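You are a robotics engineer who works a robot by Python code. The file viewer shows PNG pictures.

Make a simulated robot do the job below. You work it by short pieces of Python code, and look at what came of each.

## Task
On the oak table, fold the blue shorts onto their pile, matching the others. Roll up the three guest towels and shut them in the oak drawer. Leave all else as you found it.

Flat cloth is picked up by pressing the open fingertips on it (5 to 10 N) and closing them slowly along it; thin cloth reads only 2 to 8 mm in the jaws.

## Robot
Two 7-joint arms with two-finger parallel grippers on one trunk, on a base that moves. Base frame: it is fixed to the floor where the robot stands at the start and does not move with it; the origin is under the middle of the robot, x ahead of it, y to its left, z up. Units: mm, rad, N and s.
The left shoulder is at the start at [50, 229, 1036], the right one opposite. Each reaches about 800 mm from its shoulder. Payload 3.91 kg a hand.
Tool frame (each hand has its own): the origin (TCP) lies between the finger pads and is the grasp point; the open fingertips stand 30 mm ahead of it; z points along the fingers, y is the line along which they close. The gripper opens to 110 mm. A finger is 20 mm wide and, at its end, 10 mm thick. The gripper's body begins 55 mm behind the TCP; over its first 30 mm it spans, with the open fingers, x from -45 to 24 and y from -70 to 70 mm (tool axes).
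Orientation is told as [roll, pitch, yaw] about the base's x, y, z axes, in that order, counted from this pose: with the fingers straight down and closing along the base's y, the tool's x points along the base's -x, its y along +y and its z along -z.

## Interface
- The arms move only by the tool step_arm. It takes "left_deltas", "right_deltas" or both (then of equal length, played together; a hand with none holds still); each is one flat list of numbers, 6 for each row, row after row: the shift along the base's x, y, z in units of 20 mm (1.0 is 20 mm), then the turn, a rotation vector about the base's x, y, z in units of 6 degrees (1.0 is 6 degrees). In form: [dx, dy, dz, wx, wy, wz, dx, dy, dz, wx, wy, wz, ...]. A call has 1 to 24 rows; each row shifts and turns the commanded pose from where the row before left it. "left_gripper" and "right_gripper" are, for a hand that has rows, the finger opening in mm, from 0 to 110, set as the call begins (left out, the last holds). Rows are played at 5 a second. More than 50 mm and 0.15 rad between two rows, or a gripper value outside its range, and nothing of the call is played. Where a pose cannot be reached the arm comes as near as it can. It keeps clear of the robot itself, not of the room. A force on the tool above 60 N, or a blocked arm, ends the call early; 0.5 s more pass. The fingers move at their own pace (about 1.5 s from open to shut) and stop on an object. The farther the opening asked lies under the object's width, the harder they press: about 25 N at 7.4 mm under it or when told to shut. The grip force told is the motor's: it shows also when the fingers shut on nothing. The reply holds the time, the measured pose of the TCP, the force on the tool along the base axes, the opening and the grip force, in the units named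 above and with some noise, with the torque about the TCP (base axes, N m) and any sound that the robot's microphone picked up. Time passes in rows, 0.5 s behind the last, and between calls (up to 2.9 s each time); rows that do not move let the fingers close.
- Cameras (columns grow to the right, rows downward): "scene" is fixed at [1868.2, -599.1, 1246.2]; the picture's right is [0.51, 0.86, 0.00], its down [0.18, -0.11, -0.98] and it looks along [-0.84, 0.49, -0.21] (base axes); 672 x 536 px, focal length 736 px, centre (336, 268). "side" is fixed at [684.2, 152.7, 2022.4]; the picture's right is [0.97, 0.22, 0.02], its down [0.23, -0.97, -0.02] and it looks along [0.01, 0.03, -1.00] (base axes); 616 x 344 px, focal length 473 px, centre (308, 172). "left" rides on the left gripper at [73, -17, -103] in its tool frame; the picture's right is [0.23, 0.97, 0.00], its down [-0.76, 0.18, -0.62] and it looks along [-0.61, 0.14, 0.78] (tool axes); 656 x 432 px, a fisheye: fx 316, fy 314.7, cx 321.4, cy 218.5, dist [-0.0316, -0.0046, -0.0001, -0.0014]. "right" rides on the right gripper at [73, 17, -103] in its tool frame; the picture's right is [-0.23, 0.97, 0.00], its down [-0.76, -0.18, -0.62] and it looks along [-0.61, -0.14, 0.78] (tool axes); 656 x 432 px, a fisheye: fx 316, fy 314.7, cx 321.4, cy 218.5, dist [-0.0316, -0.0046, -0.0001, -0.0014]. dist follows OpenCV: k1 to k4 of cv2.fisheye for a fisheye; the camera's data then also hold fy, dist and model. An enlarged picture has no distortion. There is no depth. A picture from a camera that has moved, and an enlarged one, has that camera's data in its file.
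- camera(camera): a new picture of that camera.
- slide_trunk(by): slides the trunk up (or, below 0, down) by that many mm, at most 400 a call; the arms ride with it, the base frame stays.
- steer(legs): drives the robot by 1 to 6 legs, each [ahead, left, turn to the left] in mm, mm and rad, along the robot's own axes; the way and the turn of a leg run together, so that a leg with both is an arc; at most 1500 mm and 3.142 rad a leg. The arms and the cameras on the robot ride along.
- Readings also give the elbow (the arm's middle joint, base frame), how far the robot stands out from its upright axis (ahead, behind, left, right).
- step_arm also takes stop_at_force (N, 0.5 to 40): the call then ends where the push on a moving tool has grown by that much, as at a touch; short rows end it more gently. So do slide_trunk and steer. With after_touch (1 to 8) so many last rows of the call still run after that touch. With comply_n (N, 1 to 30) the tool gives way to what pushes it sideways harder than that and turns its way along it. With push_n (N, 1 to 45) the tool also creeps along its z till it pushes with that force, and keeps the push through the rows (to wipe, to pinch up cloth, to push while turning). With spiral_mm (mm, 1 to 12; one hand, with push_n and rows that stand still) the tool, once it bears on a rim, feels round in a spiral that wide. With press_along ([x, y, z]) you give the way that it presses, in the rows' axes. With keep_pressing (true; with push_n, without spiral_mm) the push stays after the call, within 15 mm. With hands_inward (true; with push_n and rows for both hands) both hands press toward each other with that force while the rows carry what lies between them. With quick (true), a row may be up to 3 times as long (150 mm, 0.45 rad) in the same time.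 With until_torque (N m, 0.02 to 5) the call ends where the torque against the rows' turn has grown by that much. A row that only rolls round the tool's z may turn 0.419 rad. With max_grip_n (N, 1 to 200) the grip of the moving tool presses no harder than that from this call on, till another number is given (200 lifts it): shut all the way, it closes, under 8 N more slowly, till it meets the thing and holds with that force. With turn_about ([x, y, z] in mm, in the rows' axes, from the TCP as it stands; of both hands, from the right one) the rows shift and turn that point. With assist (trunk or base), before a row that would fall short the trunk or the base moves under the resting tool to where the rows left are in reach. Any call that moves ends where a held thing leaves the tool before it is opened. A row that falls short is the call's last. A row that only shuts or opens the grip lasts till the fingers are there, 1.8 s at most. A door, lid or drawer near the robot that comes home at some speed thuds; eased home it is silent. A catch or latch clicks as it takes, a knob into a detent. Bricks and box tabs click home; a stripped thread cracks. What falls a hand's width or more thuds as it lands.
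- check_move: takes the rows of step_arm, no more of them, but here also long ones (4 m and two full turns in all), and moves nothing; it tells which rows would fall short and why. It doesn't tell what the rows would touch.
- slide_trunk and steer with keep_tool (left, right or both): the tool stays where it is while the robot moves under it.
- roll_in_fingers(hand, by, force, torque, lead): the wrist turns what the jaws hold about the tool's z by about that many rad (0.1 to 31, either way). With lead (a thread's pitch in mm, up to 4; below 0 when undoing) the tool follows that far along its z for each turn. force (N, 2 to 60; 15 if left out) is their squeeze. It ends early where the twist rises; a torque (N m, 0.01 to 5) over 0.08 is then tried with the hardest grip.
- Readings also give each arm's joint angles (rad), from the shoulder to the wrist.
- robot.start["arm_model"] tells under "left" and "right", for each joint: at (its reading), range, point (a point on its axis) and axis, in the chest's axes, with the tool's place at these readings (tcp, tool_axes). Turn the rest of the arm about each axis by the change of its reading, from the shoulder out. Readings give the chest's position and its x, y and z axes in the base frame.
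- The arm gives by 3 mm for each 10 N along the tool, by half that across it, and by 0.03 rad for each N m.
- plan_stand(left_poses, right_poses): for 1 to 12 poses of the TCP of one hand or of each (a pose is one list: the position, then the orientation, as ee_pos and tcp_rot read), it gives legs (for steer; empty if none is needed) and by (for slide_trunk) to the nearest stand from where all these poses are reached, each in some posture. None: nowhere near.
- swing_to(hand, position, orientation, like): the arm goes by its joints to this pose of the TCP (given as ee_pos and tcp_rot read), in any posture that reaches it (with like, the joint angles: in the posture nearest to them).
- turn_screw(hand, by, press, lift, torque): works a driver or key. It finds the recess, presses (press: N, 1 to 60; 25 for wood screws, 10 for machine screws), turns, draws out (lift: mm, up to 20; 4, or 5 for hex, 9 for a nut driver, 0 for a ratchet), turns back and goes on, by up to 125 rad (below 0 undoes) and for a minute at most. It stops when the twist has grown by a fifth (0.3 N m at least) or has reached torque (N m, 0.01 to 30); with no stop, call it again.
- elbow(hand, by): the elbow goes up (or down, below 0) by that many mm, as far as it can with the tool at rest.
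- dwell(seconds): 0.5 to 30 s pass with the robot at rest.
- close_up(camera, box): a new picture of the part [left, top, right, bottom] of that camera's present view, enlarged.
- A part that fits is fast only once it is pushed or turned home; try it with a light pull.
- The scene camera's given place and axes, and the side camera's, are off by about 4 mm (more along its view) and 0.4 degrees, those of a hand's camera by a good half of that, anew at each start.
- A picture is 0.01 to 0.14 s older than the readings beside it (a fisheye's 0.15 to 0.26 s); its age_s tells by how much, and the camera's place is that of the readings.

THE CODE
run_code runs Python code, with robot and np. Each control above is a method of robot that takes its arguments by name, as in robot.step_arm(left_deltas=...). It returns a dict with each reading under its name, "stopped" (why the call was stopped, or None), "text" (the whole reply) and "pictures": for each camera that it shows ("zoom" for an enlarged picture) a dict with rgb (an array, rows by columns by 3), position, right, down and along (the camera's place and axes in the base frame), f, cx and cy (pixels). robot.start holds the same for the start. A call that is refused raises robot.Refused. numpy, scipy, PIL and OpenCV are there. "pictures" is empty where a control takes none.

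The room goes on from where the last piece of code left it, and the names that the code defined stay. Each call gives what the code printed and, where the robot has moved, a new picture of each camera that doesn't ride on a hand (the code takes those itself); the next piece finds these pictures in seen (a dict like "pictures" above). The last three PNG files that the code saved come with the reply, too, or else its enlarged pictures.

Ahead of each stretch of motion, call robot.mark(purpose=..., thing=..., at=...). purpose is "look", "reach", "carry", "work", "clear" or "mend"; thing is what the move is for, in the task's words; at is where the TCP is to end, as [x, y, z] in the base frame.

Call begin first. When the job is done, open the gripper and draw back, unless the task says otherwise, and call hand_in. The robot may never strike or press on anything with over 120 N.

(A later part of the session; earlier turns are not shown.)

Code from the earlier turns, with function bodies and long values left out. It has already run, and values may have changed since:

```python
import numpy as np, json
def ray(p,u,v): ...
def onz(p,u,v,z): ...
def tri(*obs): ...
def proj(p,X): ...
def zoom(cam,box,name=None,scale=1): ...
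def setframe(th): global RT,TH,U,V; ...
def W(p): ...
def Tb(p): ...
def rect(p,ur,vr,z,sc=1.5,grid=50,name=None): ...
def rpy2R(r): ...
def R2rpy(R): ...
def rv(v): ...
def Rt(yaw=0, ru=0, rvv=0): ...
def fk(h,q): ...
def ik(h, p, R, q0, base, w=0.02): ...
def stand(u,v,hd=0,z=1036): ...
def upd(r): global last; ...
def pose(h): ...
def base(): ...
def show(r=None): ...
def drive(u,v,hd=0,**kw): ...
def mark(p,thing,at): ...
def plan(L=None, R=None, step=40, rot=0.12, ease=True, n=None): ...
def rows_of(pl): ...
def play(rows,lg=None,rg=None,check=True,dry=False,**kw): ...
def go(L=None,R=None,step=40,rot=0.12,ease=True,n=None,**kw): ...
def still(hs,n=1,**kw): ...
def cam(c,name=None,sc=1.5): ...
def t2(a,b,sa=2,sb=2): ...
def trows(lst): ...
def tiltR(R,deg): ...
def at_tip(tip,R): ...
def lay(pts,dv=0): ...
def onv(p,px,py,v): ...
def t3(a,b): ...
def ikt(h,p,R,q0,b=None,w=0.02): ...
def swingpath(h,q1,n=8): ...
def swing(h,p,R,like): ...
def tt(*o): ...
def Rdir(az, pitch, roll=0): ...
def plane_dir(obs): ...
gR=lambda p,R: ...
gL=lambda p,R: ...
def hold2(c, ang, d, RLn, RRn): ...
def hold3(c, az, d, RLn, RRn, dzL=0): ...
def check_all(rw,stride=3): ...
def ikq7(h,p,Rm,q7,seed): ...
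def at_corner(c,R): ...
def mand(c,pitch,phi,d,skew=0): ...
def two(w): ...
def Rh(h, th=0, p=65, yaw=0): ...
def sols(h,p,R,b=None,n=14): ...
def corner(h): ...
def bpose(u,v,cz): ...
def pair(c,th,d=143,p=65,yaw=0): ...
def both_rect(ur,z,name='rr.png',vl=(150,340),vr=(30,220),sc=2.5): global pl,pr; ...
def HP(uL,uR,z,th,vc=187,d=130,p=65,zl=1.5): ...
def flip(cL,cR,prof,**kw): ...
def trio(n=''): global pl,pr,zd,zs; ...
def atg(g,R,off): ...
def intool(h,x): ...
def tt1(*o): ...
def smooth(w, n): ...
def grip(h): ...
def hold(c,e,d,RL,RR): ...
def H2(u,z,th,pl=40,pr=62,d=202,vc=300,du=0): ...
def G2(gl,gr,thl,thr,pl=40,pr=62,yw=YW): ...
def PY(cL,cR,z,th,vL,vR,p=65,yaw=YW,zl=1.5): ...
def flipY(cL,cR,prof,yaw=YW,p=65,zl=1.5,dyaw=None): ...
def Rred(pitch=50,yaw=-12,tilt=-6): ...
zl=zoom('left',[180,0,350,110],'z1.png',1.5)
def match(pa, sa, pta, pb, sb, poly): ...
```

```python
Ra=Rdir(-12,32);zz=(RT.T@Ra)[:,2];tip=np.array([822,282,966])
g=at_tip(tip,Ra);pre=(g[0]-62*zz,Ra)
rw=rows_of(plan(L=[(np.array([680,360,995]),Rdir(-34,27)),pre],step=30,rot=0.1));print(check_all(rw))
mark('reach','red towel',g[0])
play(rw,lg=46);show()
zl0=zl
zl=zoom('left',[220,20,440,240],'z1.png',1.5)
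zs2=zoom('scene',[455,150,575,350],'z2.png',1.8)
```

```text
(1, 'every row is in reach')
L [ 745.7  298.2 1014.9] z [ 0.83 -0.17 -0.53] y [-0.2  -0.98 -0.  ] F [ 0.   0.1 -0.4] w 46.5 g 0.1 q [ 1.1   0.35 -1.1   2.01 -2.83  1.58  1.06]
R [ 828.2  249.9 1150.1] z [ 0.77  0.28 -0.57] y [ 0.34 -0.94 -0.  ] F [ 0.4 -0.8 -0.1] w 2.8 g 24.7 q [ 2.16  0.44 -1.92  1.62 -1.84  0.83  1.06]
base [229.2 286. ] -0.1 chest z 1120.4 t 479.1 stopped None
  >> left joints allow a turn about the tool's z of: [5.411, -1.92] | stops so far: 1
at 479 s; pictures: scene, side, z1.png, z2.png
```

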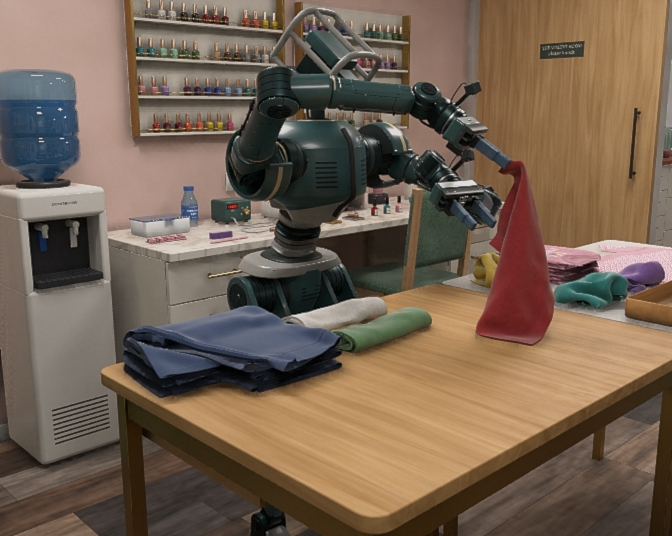

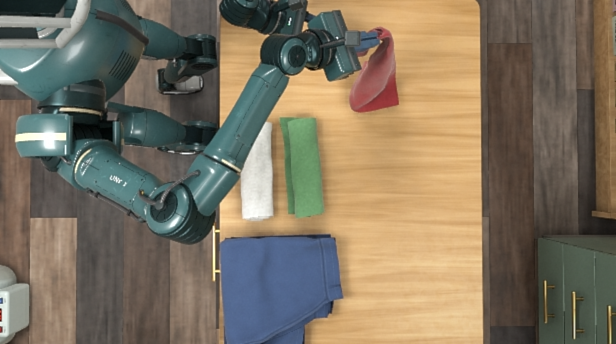

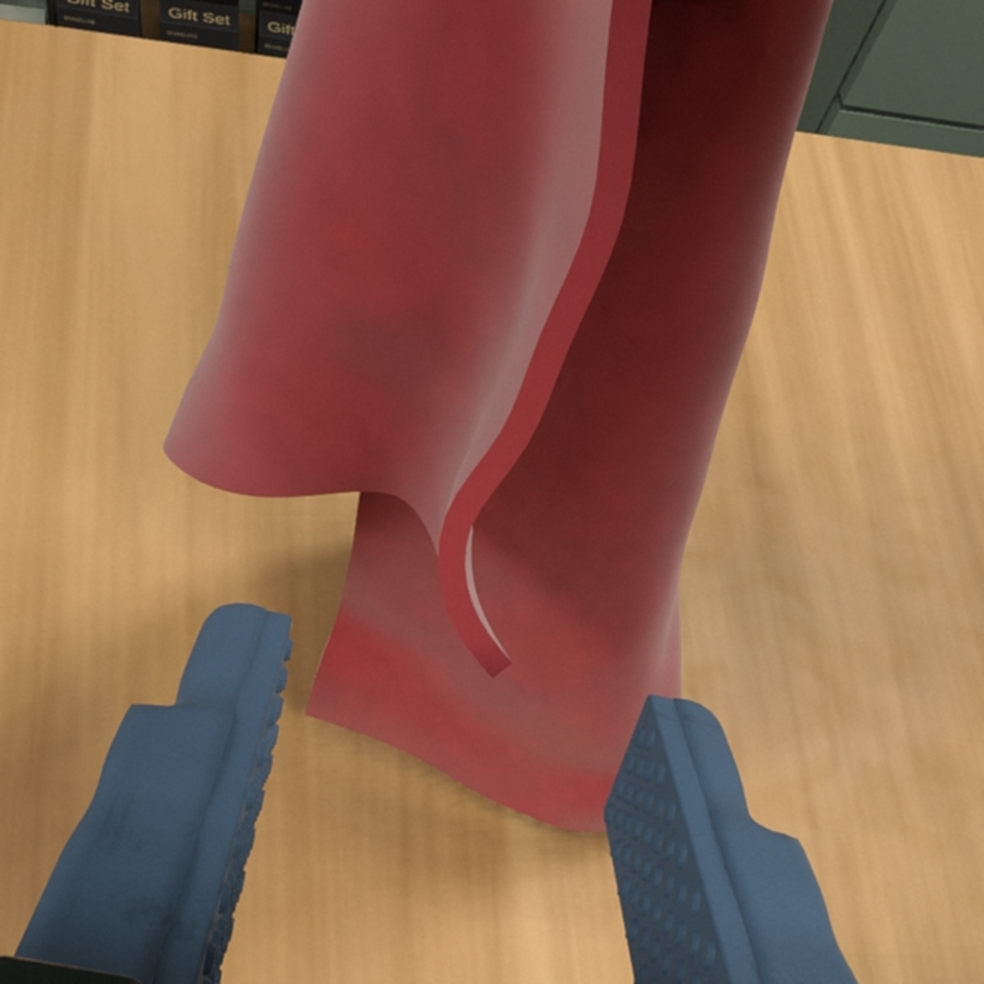

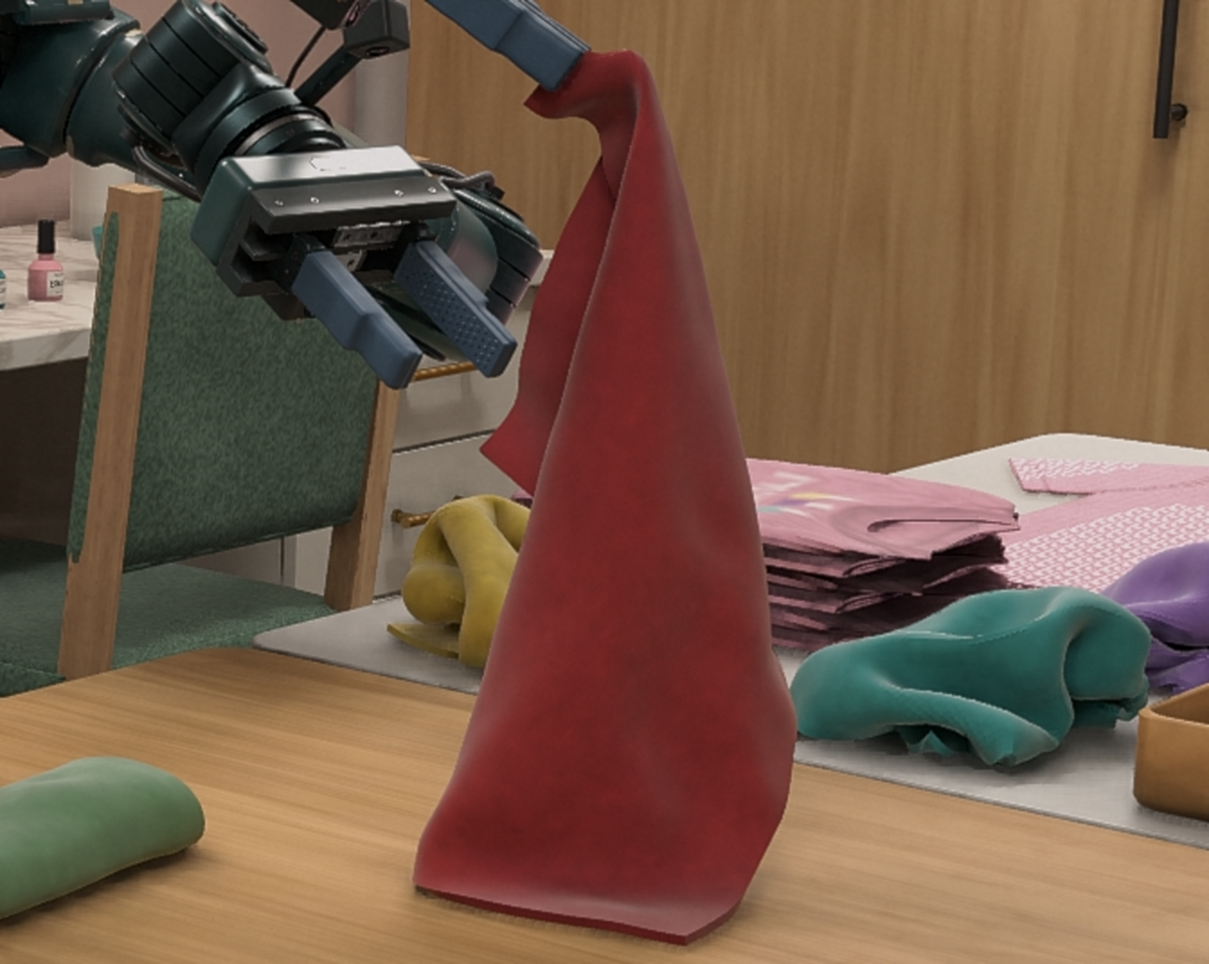

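```python
C,e=tt1((zl0,1.5,784,398),(zl,1.5,502,670));print('C',C.round(1),e)
polyS=[(502,670),(470,620),(454,560),(458,510),(505,455),(535,400),(585,280),(612,190),(630,10)]
for pt in [(740,325),(712,240),(722,130),(738,10)]: print('short',match(zl0,1.5,pt,zl,1.5,polyS))
polyL=[(492,678),(455,620),(438,550),(400,498),(360,492),(260,497),(200,480),(165,450)]
for pt in [(740,425),(690,438),(600,443),(520,445),(400,498),(230,550)]: print('long',match(zl0,1.5,pt,zl,1.5,polyL))
p,Rm=pose('left');print('C in tool',((RT.T@Rm).T@(C-p)).round(1))
```

```text
C [796.  274.7 967.6] [0.8, 0.8]
short (0.0, array([800., 282., 977.]), array([471., 621.]))
short (0.0, array([805., 287., 987.]), array([454., 560.]))
short (0.0, array([ 803.,  289., 1001.]), array([458., 511.]))
short (0.0, array([ 814.,  279., 1012.]), array([536., 397.]))
long (0.0, array([803., 277., 960.]), array([481., 660.]))
long (0.0, array([814., 278., 954.]), array([459., 626.]))
long (0.1, array([840., 279., 942.]), array([435., 546.]))
long (0.0, array([856., 286., 935.]), array([390., 496.]))
long (0.1, array([863., 309., 924.]), array([275., 496.]))
long (0.1, array([890., 333., 905.]), array([165., 450.]))
C in tool [-11.5  12.9  70.9]
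at 479 s; pictures: none, as the robot has not moved
```

```python
Ra=Rdir(-10,32);g=at_tip([826,280,964],Ra)
mark('reach','red towel',g[0])
go(L=[g],step=18)
zl=zoom('left',[220,60,440,280],'z1.png',1.2)
still(['left'],4,lg=0);show()
zl=zoom('left',[220,60,440,280],'z2.png',1.2)
zs2=zoom('scene',[455,150,575,350],'z3.png',1.5)
```

```text
L [801.2 285.  980. ] z [ 0.83 -0.15 -0.53] y [-0.17 -0.98  0.  ] F [0.5 0.3 0.1] w 3.0 g 25.1 q [ 1.21  0.32 -1.27  1.76 -2.81  1.38  1.16]
R [ 828.3  249.9 1150.5] z [ 0.77  0.28 -0.57] y [ 0.34 -0.94 -0.  ] F [-0.2 -0.6  0. ] w 2.8 g 25.0 q [ 2.16  0.44 -1.92  1.62 -1.84  0.83  1.06]
base [229.2 286. ] -0.1 chest z 1120.5 t 482.5 stopped None
  >> left joints allow a turn about the tool's z of: [5.236, -1.92] | stops so far: 1
at 483 s; pictures: scene, side, z1.png, z2.png, z3.png
```

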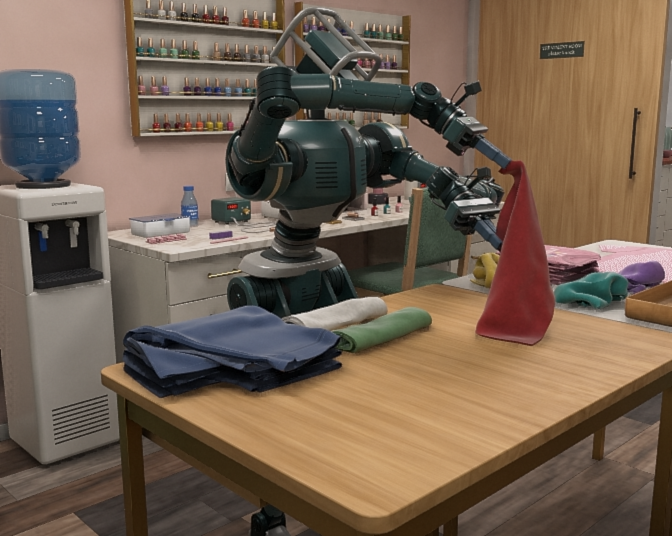

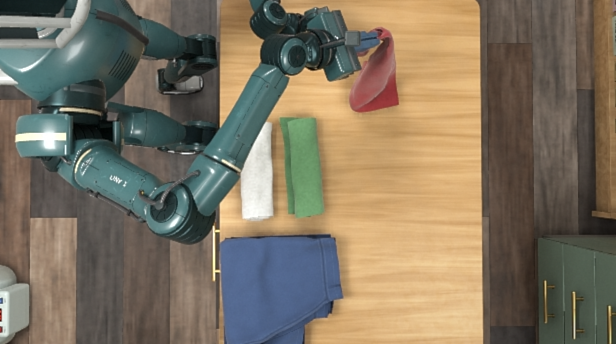

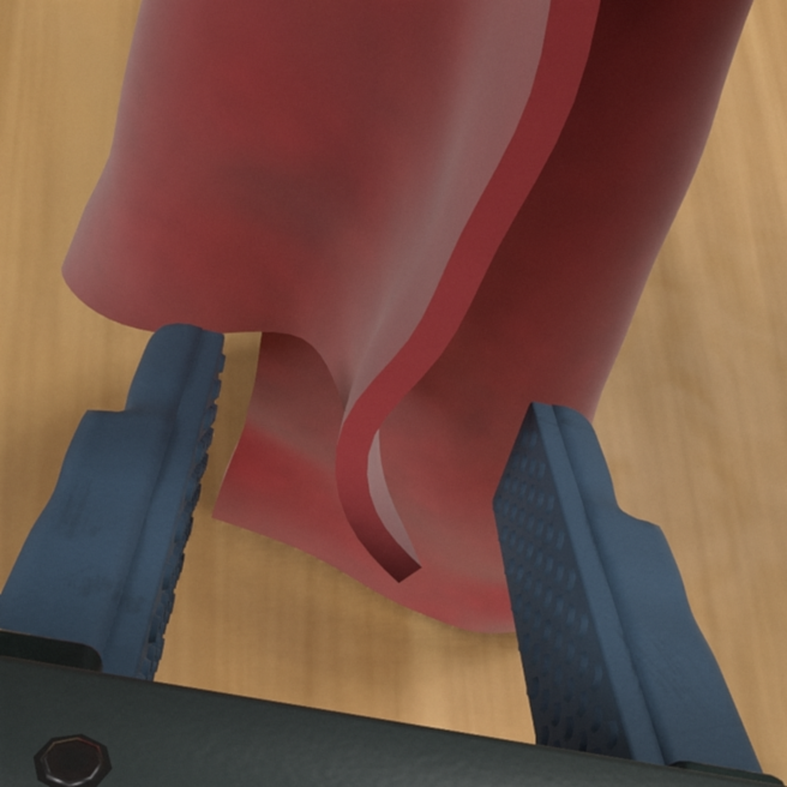

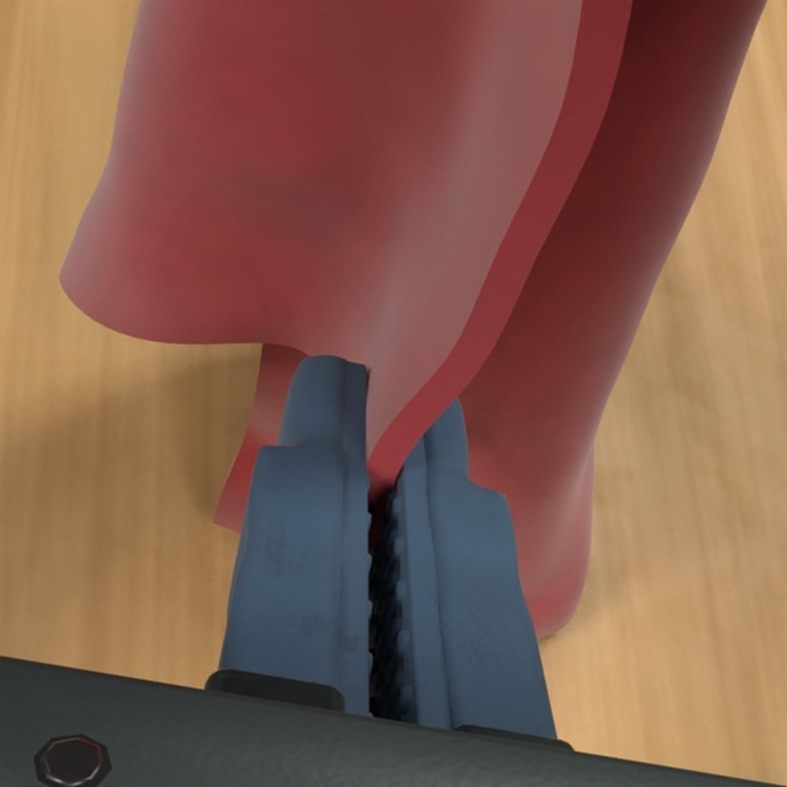

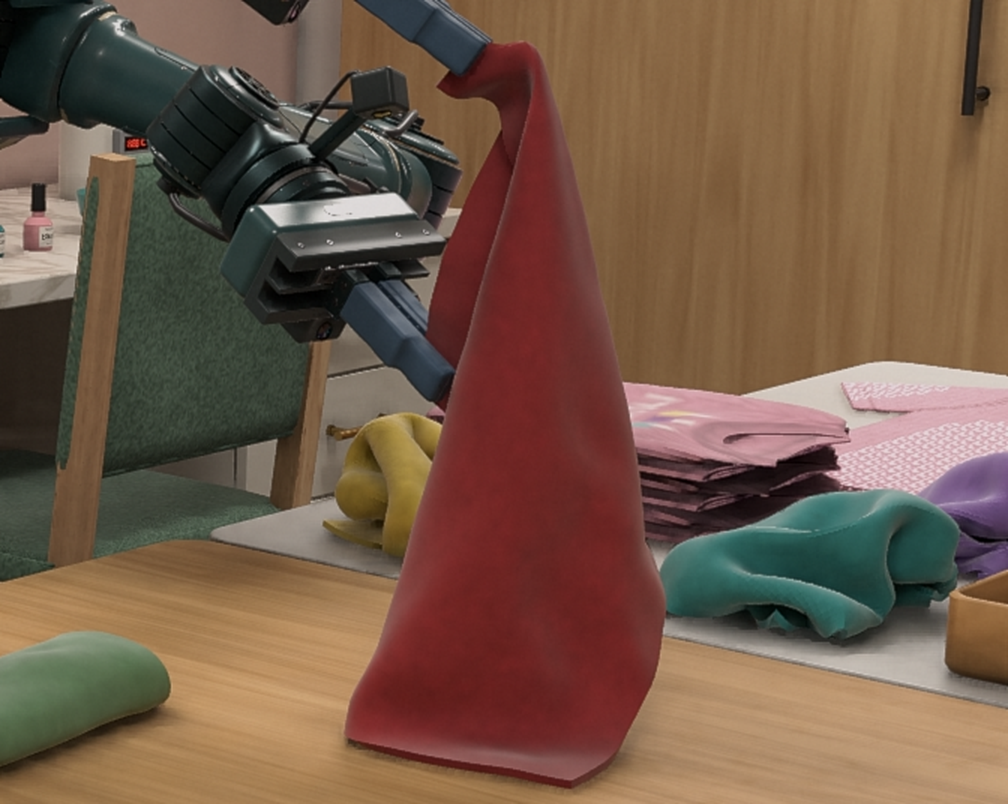

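```python
GL=np.array([3.,0,12]);GR=np.array([5.,0,27])
print(grip('left'),grip('right'),np.linalg.norm(grip('left')-grip('right')))
w=[(atg((776,362,1095),Rdir(-50,45),GL),atg((808,235,1205),Rdir(52,42),GR)),
   (atg((670,400,1185),Rh('left',-10,55),GL),atg((675,215,1195),Rh('right',-10,50),GR)),
   (atg((545,403,1180),Rh('left',-6,55),GL),atg((545,215,1180),Rh('right',-6,50),GR))]
rw=smooth(two(w),24);print(check_all(rw))
for h in rw: print(np.linalg.norm(rw[h][:,:3],axis=1).max()*20,np.linalg.norm(rw[h][:,3:],axis=1).max()*np.radians(6))
pl_=plan(**two(w),n=12,ease=False)
gl=pl_['left'][0]+np.array([(RT.T@r.as_matrix())@GL for r in pl_['left'][1]]);gr=pl_['right'][0]+np.array([(RT.T@r.as_matrix())@GR for r in pl_['right'][1]])
print(np.linalg.norm(gl-gr,axis=1).round(0))
```

```text
[812.72 282.98 976.15] [ 851.73  258.52 1139.11] 169.3435752685953
(1, 'every row is in reach')
34.08483859560958 0.14746561321481214
36.86458643658483 0.13985941241731467
[169. 169. 171. 173. 173. 170. 168. 171. 177. 184. 186. 188. 188.]
at 483 s; pictures: scene, side
```

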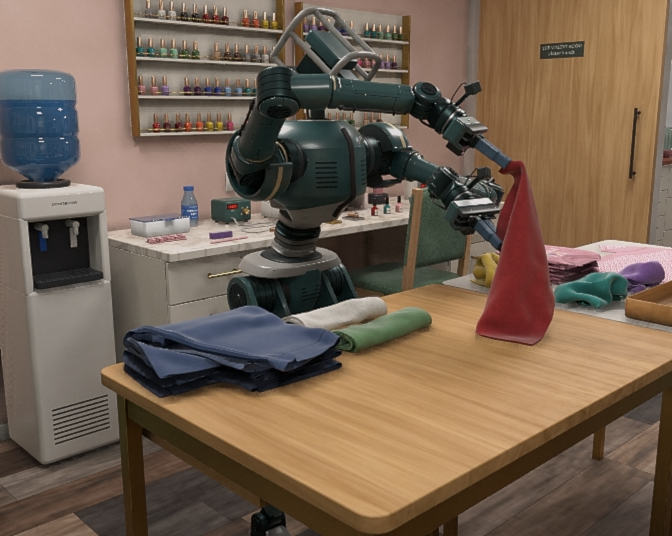

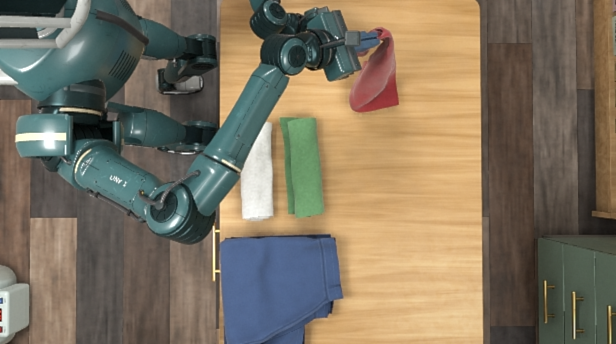

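```python
mark('carry','red towel',w[-1][1][0])
play(rw);show()
print(grip('left'),grip('right'))
zs2=zoom('scene',[340,90,520,330],'z3.png',1.7)
cam('left','l.png');cam('right','r.png')
```

```text
L [ 543.7  412.6 1188.2] z [ 0.08 -0.58 -0.81] y [-0.99  0.   -0.11] F [ 0.1 -0.4  0.3] w 3.0 g 25.5 q [ 1.62  0.88 -0.75  2.12 -1.02  1.63 -0.15]
R [ 542.4  194.1 1197.7] z [ 0.08  0.64 -0.76] y [ 0.99 -0.    0.11] F [-0.1 -0.4  0.7] w 2.8 g 25.8 q [ 2.12  0.98 -1.37  2.12 -0.83  1.24 -0.31]
base [229.2 286. ] -0.1 chest z 1120.1 t 487.5 stopped None
  >> left joints allow a turn about the tool's z of: [2.967, -3.316] | right joints allow a turn about the tool's z of: [3.84, -2.967] | stops so far: 1
[ 544.49  403.24 1180.17] [ 544.36  215.32 1180.36]
at 488 s; pictures: scene, side, z3.png, l.png, r.png
```

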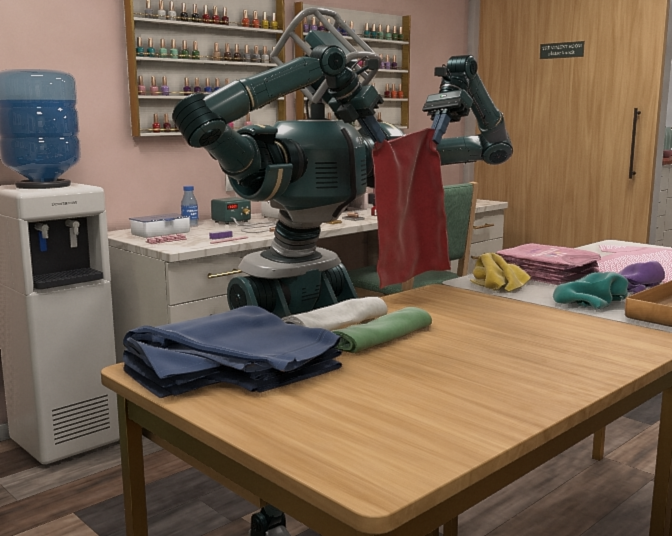

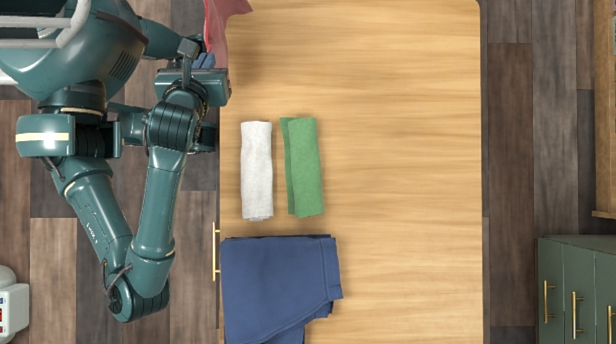

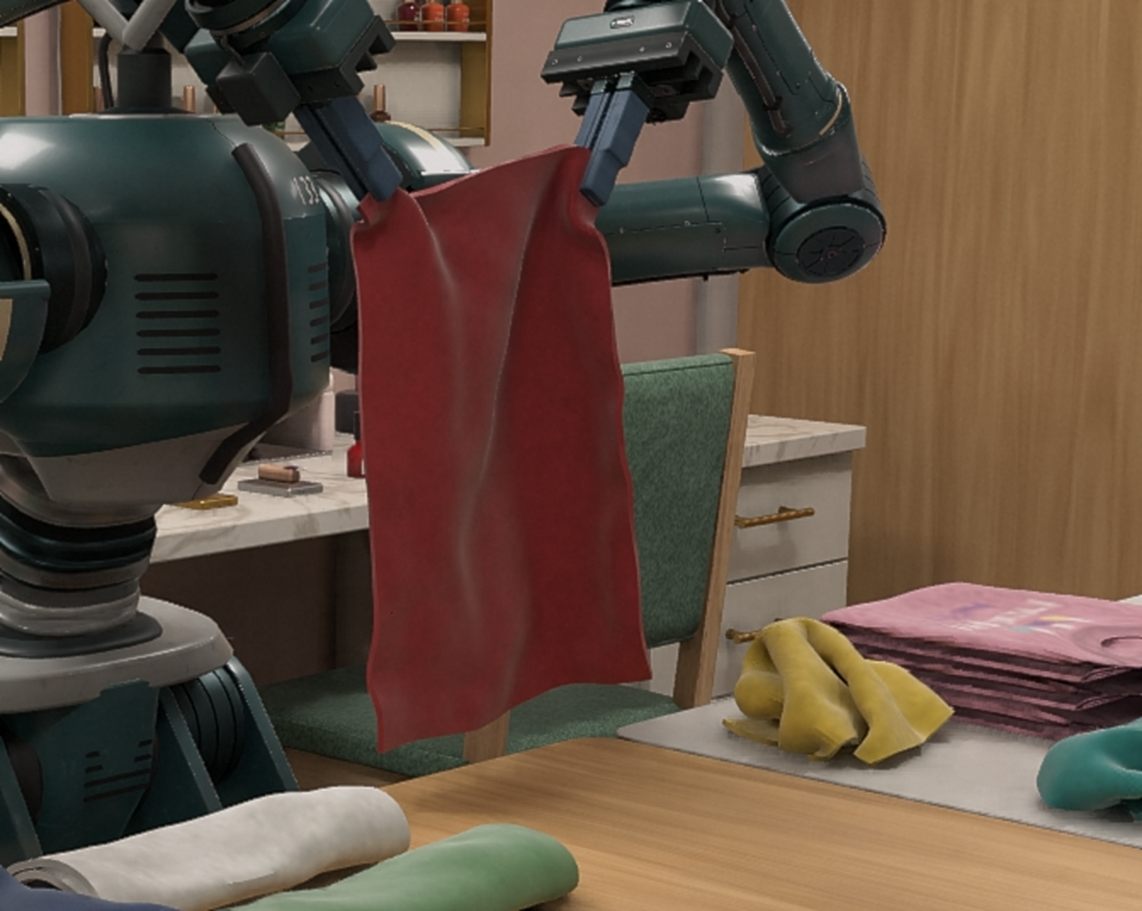

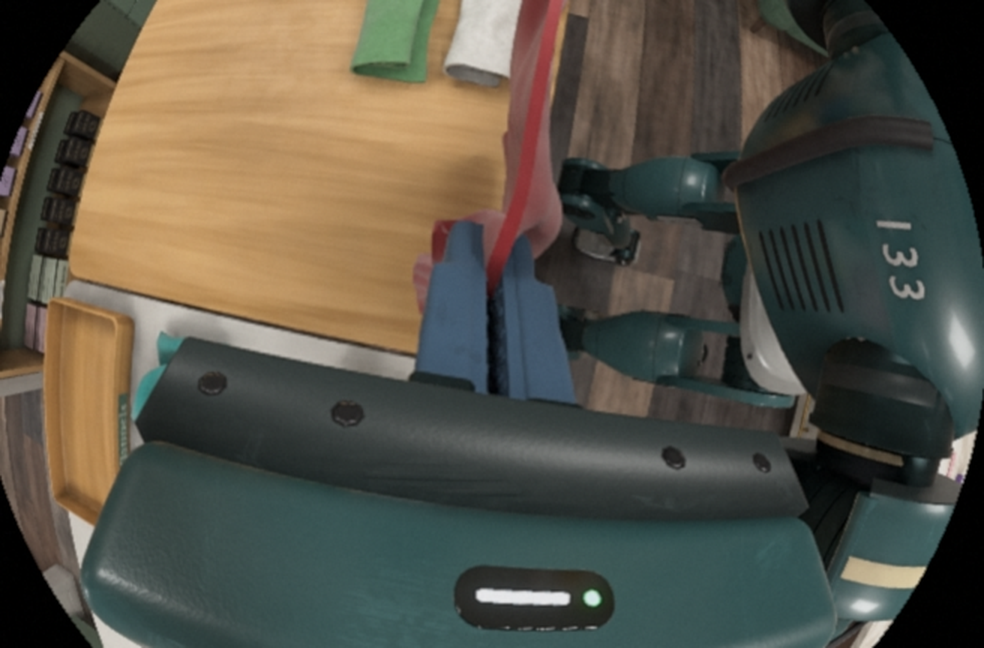

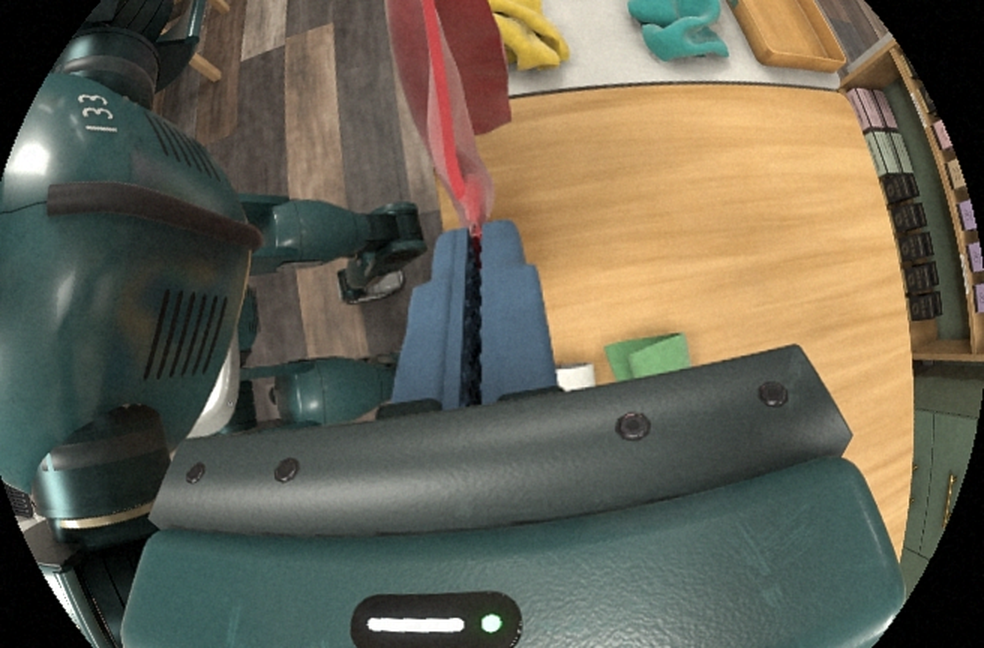

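```python
zc=zoom('side',[180,0,280,90],'z1.png',1.5)
zr=zoom('right',[260,20,400,160],'z2.png',1.3)
zl=zoom('left',[260,60,400,220],'z3.png',1.3)
```

```text
at 490 s; pictures: z1.png, z2.png, z3.png
```

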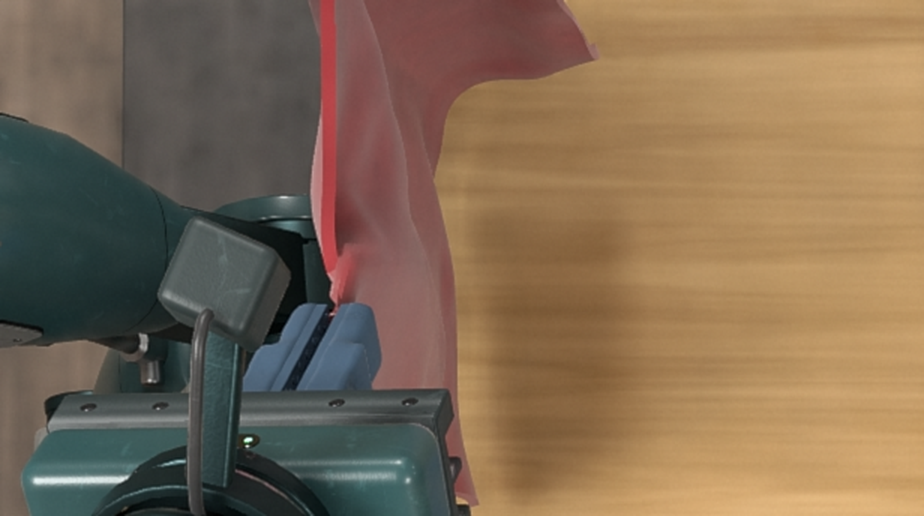

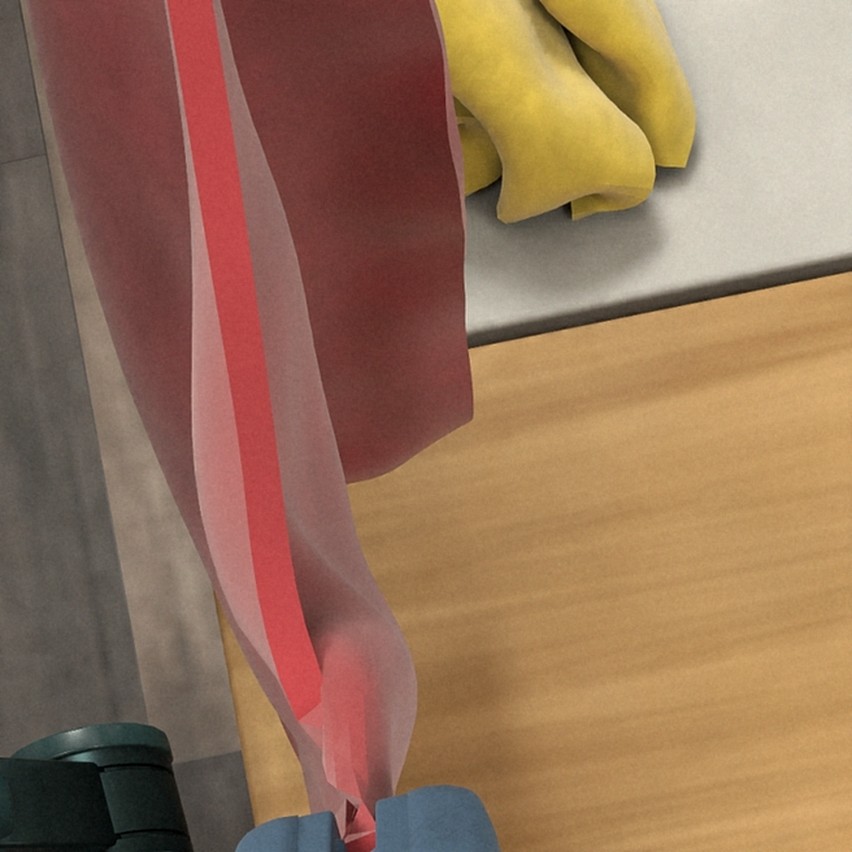

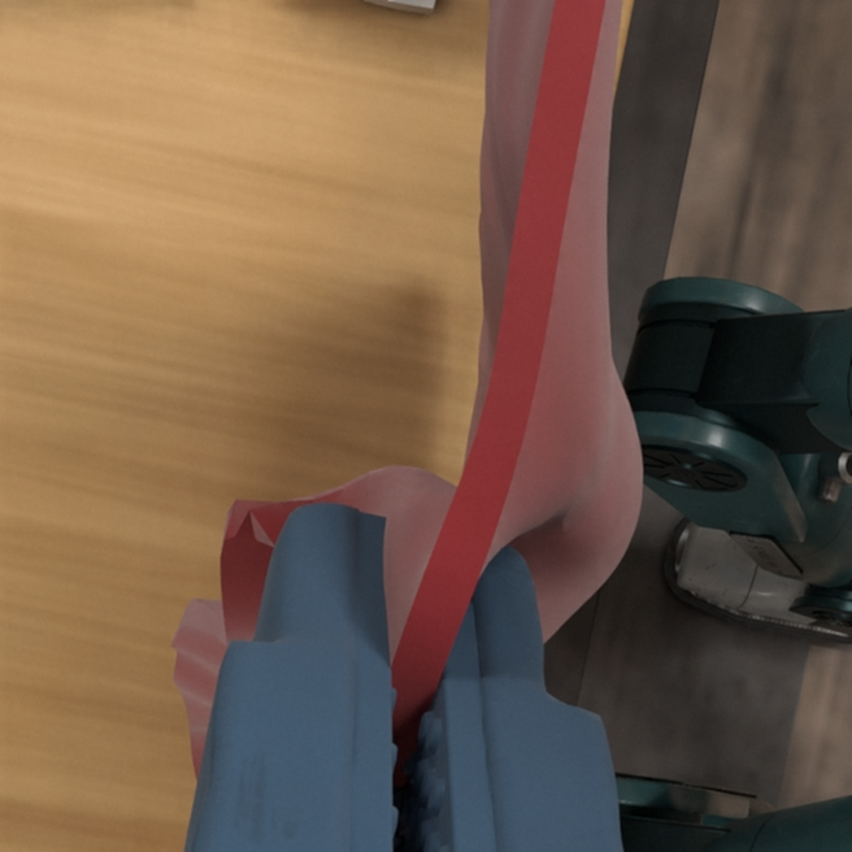

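```python
GL=np.array([10.,0,8]);gl=grip('left');gr=grip('right');print(gl,gr,np.linalg.norm(gl-gr))
w=[(atg((528,gl[1]+2,1166),Rh('left',-4,86),GL),atg((538,gr[1],1160),Rh('right',-6,55),GR))]
rw=smooth(two(w),9);print(check_all(rw))
mark('carry','red towel',w[-1][1][0])
play(rw);show()
zs2=zoom('scene',[340,90,520,330],'z3.png',1.7)
zc=zoom('side',[180,0,280,90],'z1.png',1.5)
```

```text
[ 543.71  399.83 1187.44] [ 544.36  215.32 1180.36] 184.64857179444445
(1, 'every row is in reach')
L [ 527.4  412.4 1173. ] z [ 0.07 -0.07 -1.  ] y [-1.   -0.   -0.07] F [ 0.6 -0.   0.1] w 3.0 g 25.1 q [ 2.09  0.71 -1.24  2.06 -0.95  1.85 -0.05]
R [ 536.1  195.9 1179.1] z [ 0.09  0.57 -0.82] y [ 0.99 -0.    0.11] F [-0.6 -0.5  0.6] w 2.8 g 25.3 q [ 2.14  0.95 -1.4   2.15 -0.87  1.27 -0.26]
base [229.2 286. ] -0.1 chest z 1120.2 t 491.9 stopped None
  >> left joints allow a turn about the tool's z of: [2.967, -3.491] | right joints allow a turn about the tool's z of: [3.665, -2.967] | stops so far: 1
at 493 s; pictures: scene, side, z3.png, z1.png
```

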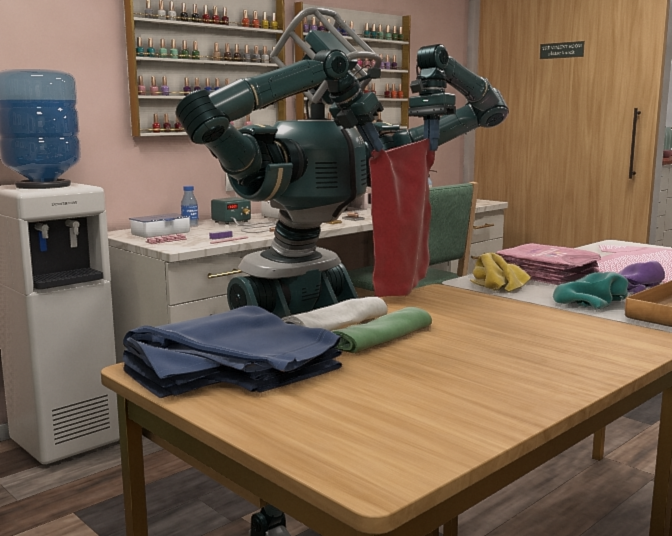

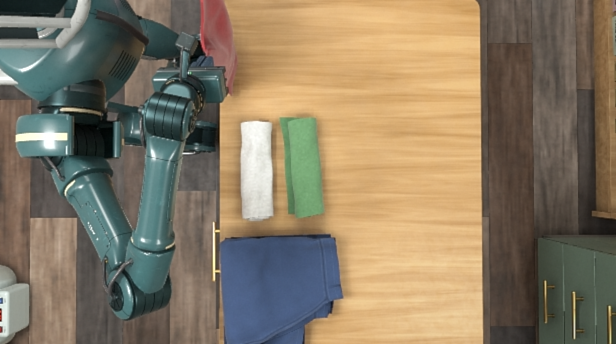

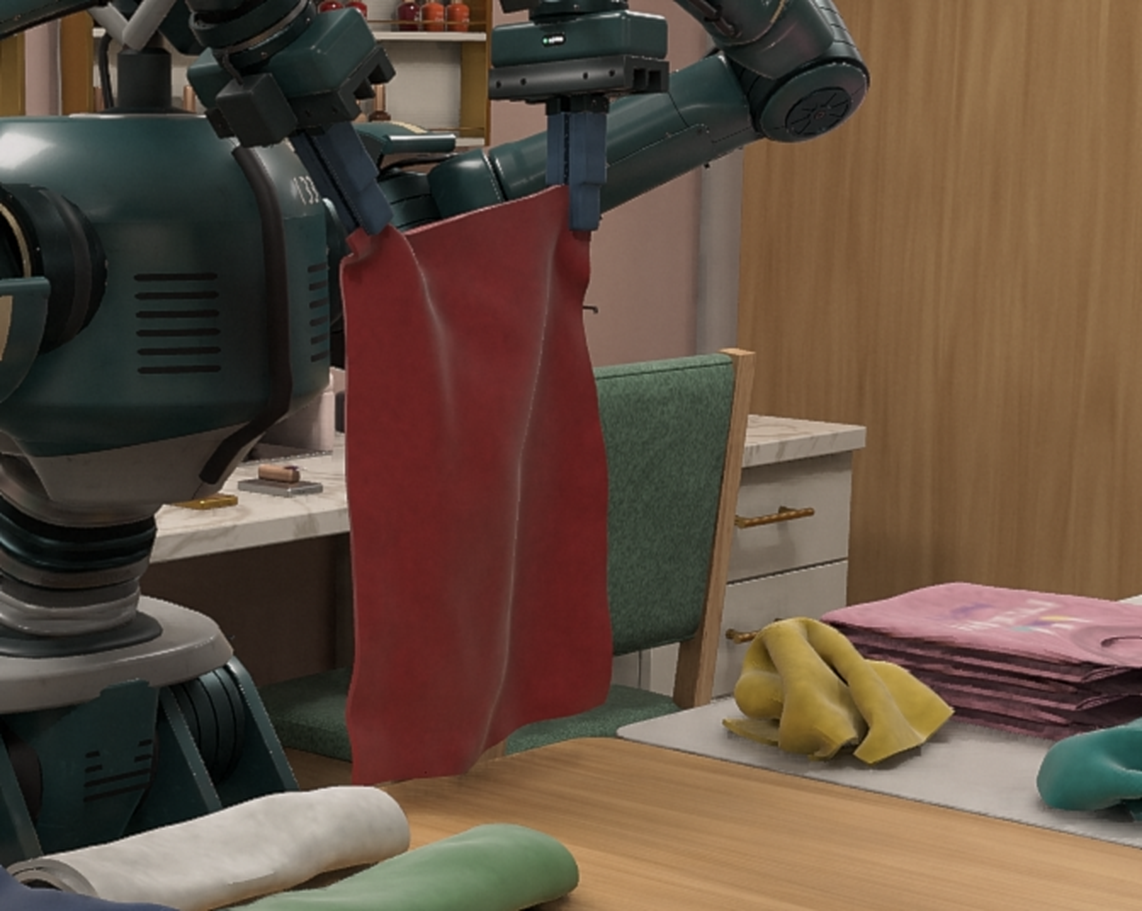

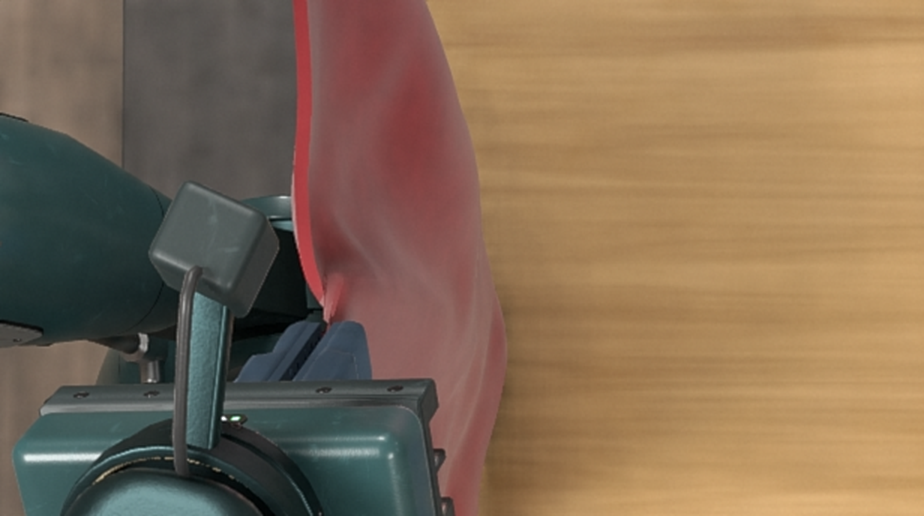

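```python
GL=np.array([0.,0,27]);gl=grip('left');gr=grip('right');print(gl,gr)
def H3(u,z,th,du=0,dv=8,pl=84,pr=58):
    return atg((u+du,gl[1]+dv,z+1.5),Rh('left',th,pl),GL),atg((u,gr[1]+dv,z),Rh('right',th,pr),GR)
w=[H3(541,1128,-3,-4,3),H3(645,1023,2,-5),H3(760,902,4,-6),H3(838,833,0,-6),H3(866,817,-6,-6)]
rw=rows_of(plan(**two(w),step=28,rot=0.1));print(len(rw['left']),check_all(rw))
mark('carry','red towel',w[-1][1][0])
play(rw);show()
ps=cam('side');rect(ps,(480,950),(100,500),803,2,50,'s.png')
z=zoom('scene',[380,250,580,400],'z.png',1.5)
both_rect((760,920),805,'rr.png',vl=(280,470),vr=(160,350))
```

```text
[ 529.3   410.64 1146.12] [ 538.26  215.36 1159.87]
19 (1, 'every row is in reach')
L [857.9 420.8 844.5] z [ 0.1  -0.11 -0.99] y [-1.  -0.  -0.1] F [-0.  -0.2  0.6] w 3.0 g 25.1 q [ 1.42  0.29 -1.58  0.85 -1.61  1.3  -1.02]
R [863.7 205.3 836.3] z [ 0.08  0.54 -0.84] y [0.99 0.01 0.1 ] F [-0.9 -0.4  1.3] w 2.8 g 25.3 q [ 1.38  0.27 -1.63  0.71 -1.08  1.08 -1.35]
base [229.2 286. ] -0.1 chest z 1120.2 t 499.7 stopped None
  >> left joints allow a turn about the tool's z of: [1.92, -4.014] | right joints allow a turn about the tool's z of: [4.538, -1.571] | stops so far: 1
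at 500 s; pictures: scene, side, s.png, z.png, rr.png
```

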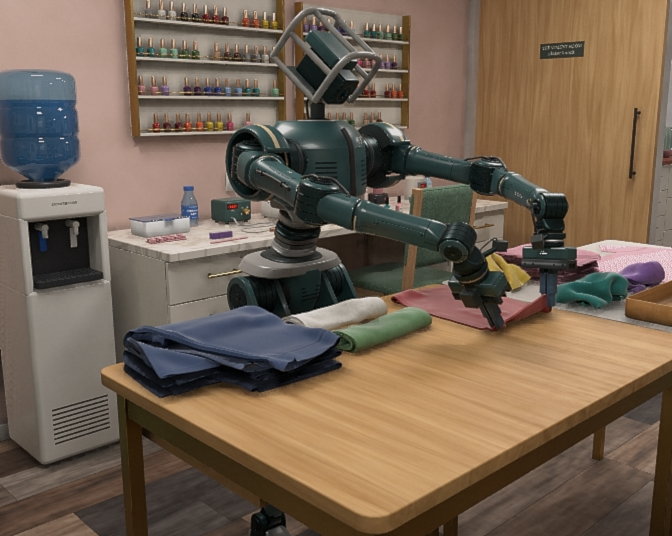

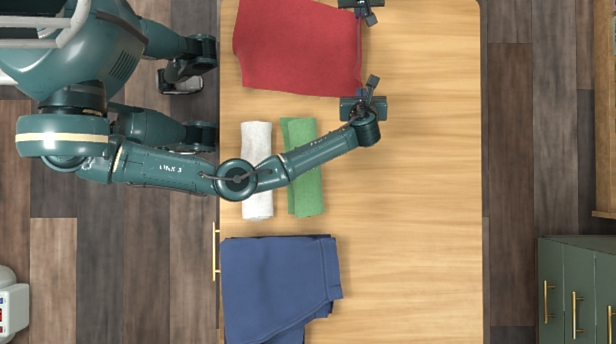

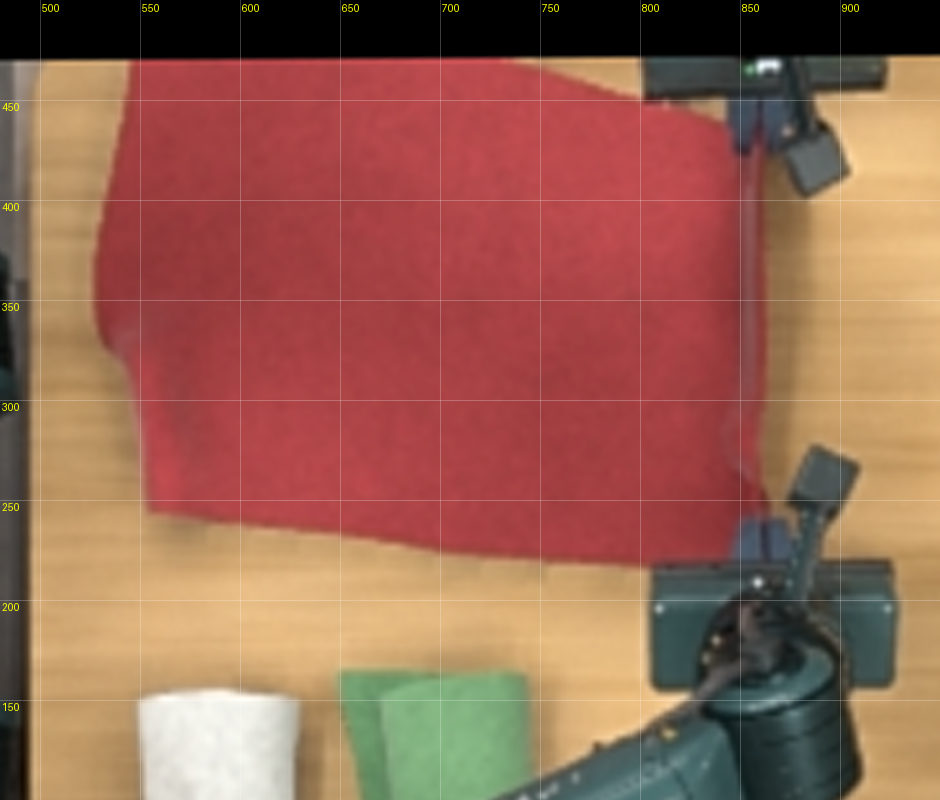

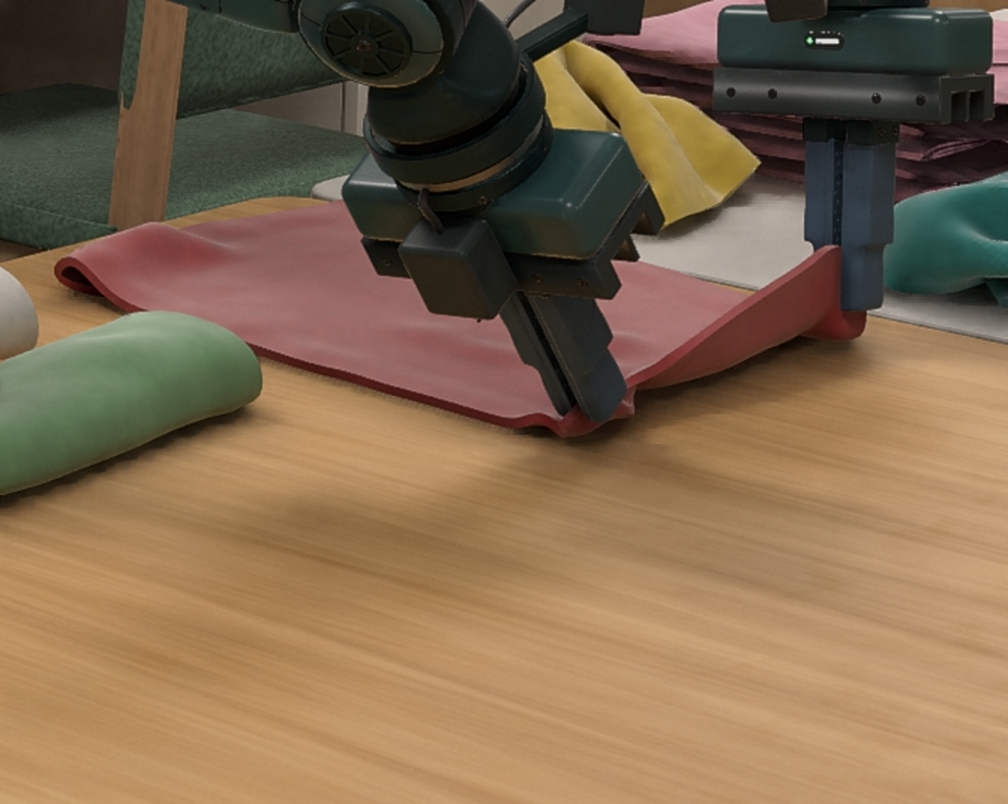

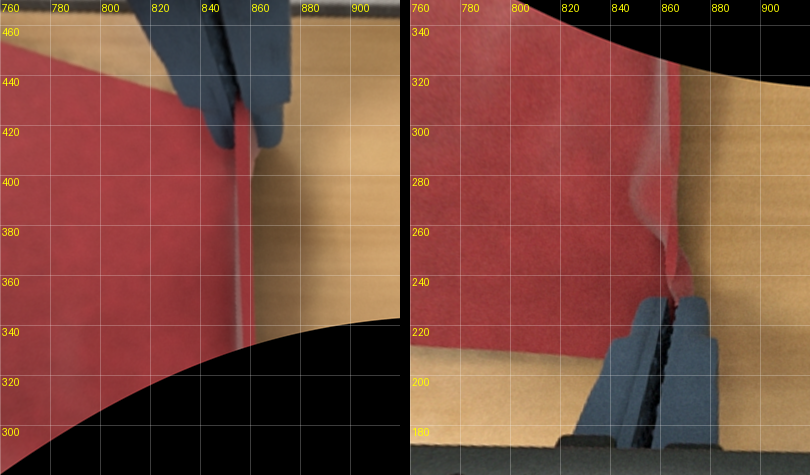

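```python
def G3(l,r,thl,thr,yw=-7,pl=80,pr=60):
    return atg(l,Rh('left',thl,pl,yw),GL),atg(r,Rh('right',thr,pr,yw),GR)
print(grip('left'),grip('right'))
w=[G3((857,419,834),(852,223,838),-16,-14,-3),G3((838,422,836),(815,227,838),-30,-26,-6),G3((812,425,817),(778,231,818),-38,-33,-8)]
rw=rows_of(plan(**two(w),step=13,rot=0.1));print(len(rw['left']),check_all(rw))
mark('work','red towel',w[-1][1][0])
play(rw);show()
ps=cam('side');rect(ps,(480,950),(100,500),803,2,50,'s.png')
z=zoom('scene',[430,270,580,390],'z.png',1.4)
both_rect((730,890),808,'rr.png',vl=(280,470),vr=(160,350))
```

```text
[860.55 417.83 817.79] [865.6  223.98 816.28]
11 (1, 'every row is in reach')
L [796.3 432.5 838.3] z [ 0.58 -0.26 -0.77] y [-0.78  0.11 -0.62] F [ 0.  -0.7  0.2] w 3.0 g 25.0 q [ 1.32  0.76 -1.66  1.71 -2.3   0.8  -0.53]
R [765.  214.6 835.5] z [ 0.54  0.43 -0.73] y [ 0.83 -0.12  0.54] F [1.  1.1 0.7] w 2.8 g 25.1 q [ 1.5   0.63 -1.96  1.76 -2.38  0.57  0.04]
base [229.2 286. ] -0.1 chest z 1120.1 t 502.4 stopped None
  >> left joints allow a turn about the tool's z of: [3.316, -4.538] | right joints allow a turn about the tool's z of: [4.363, -3.84] | stops so far: 1
at 502 s; pictures: scene, side, s.png, z.png, rr.png
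```

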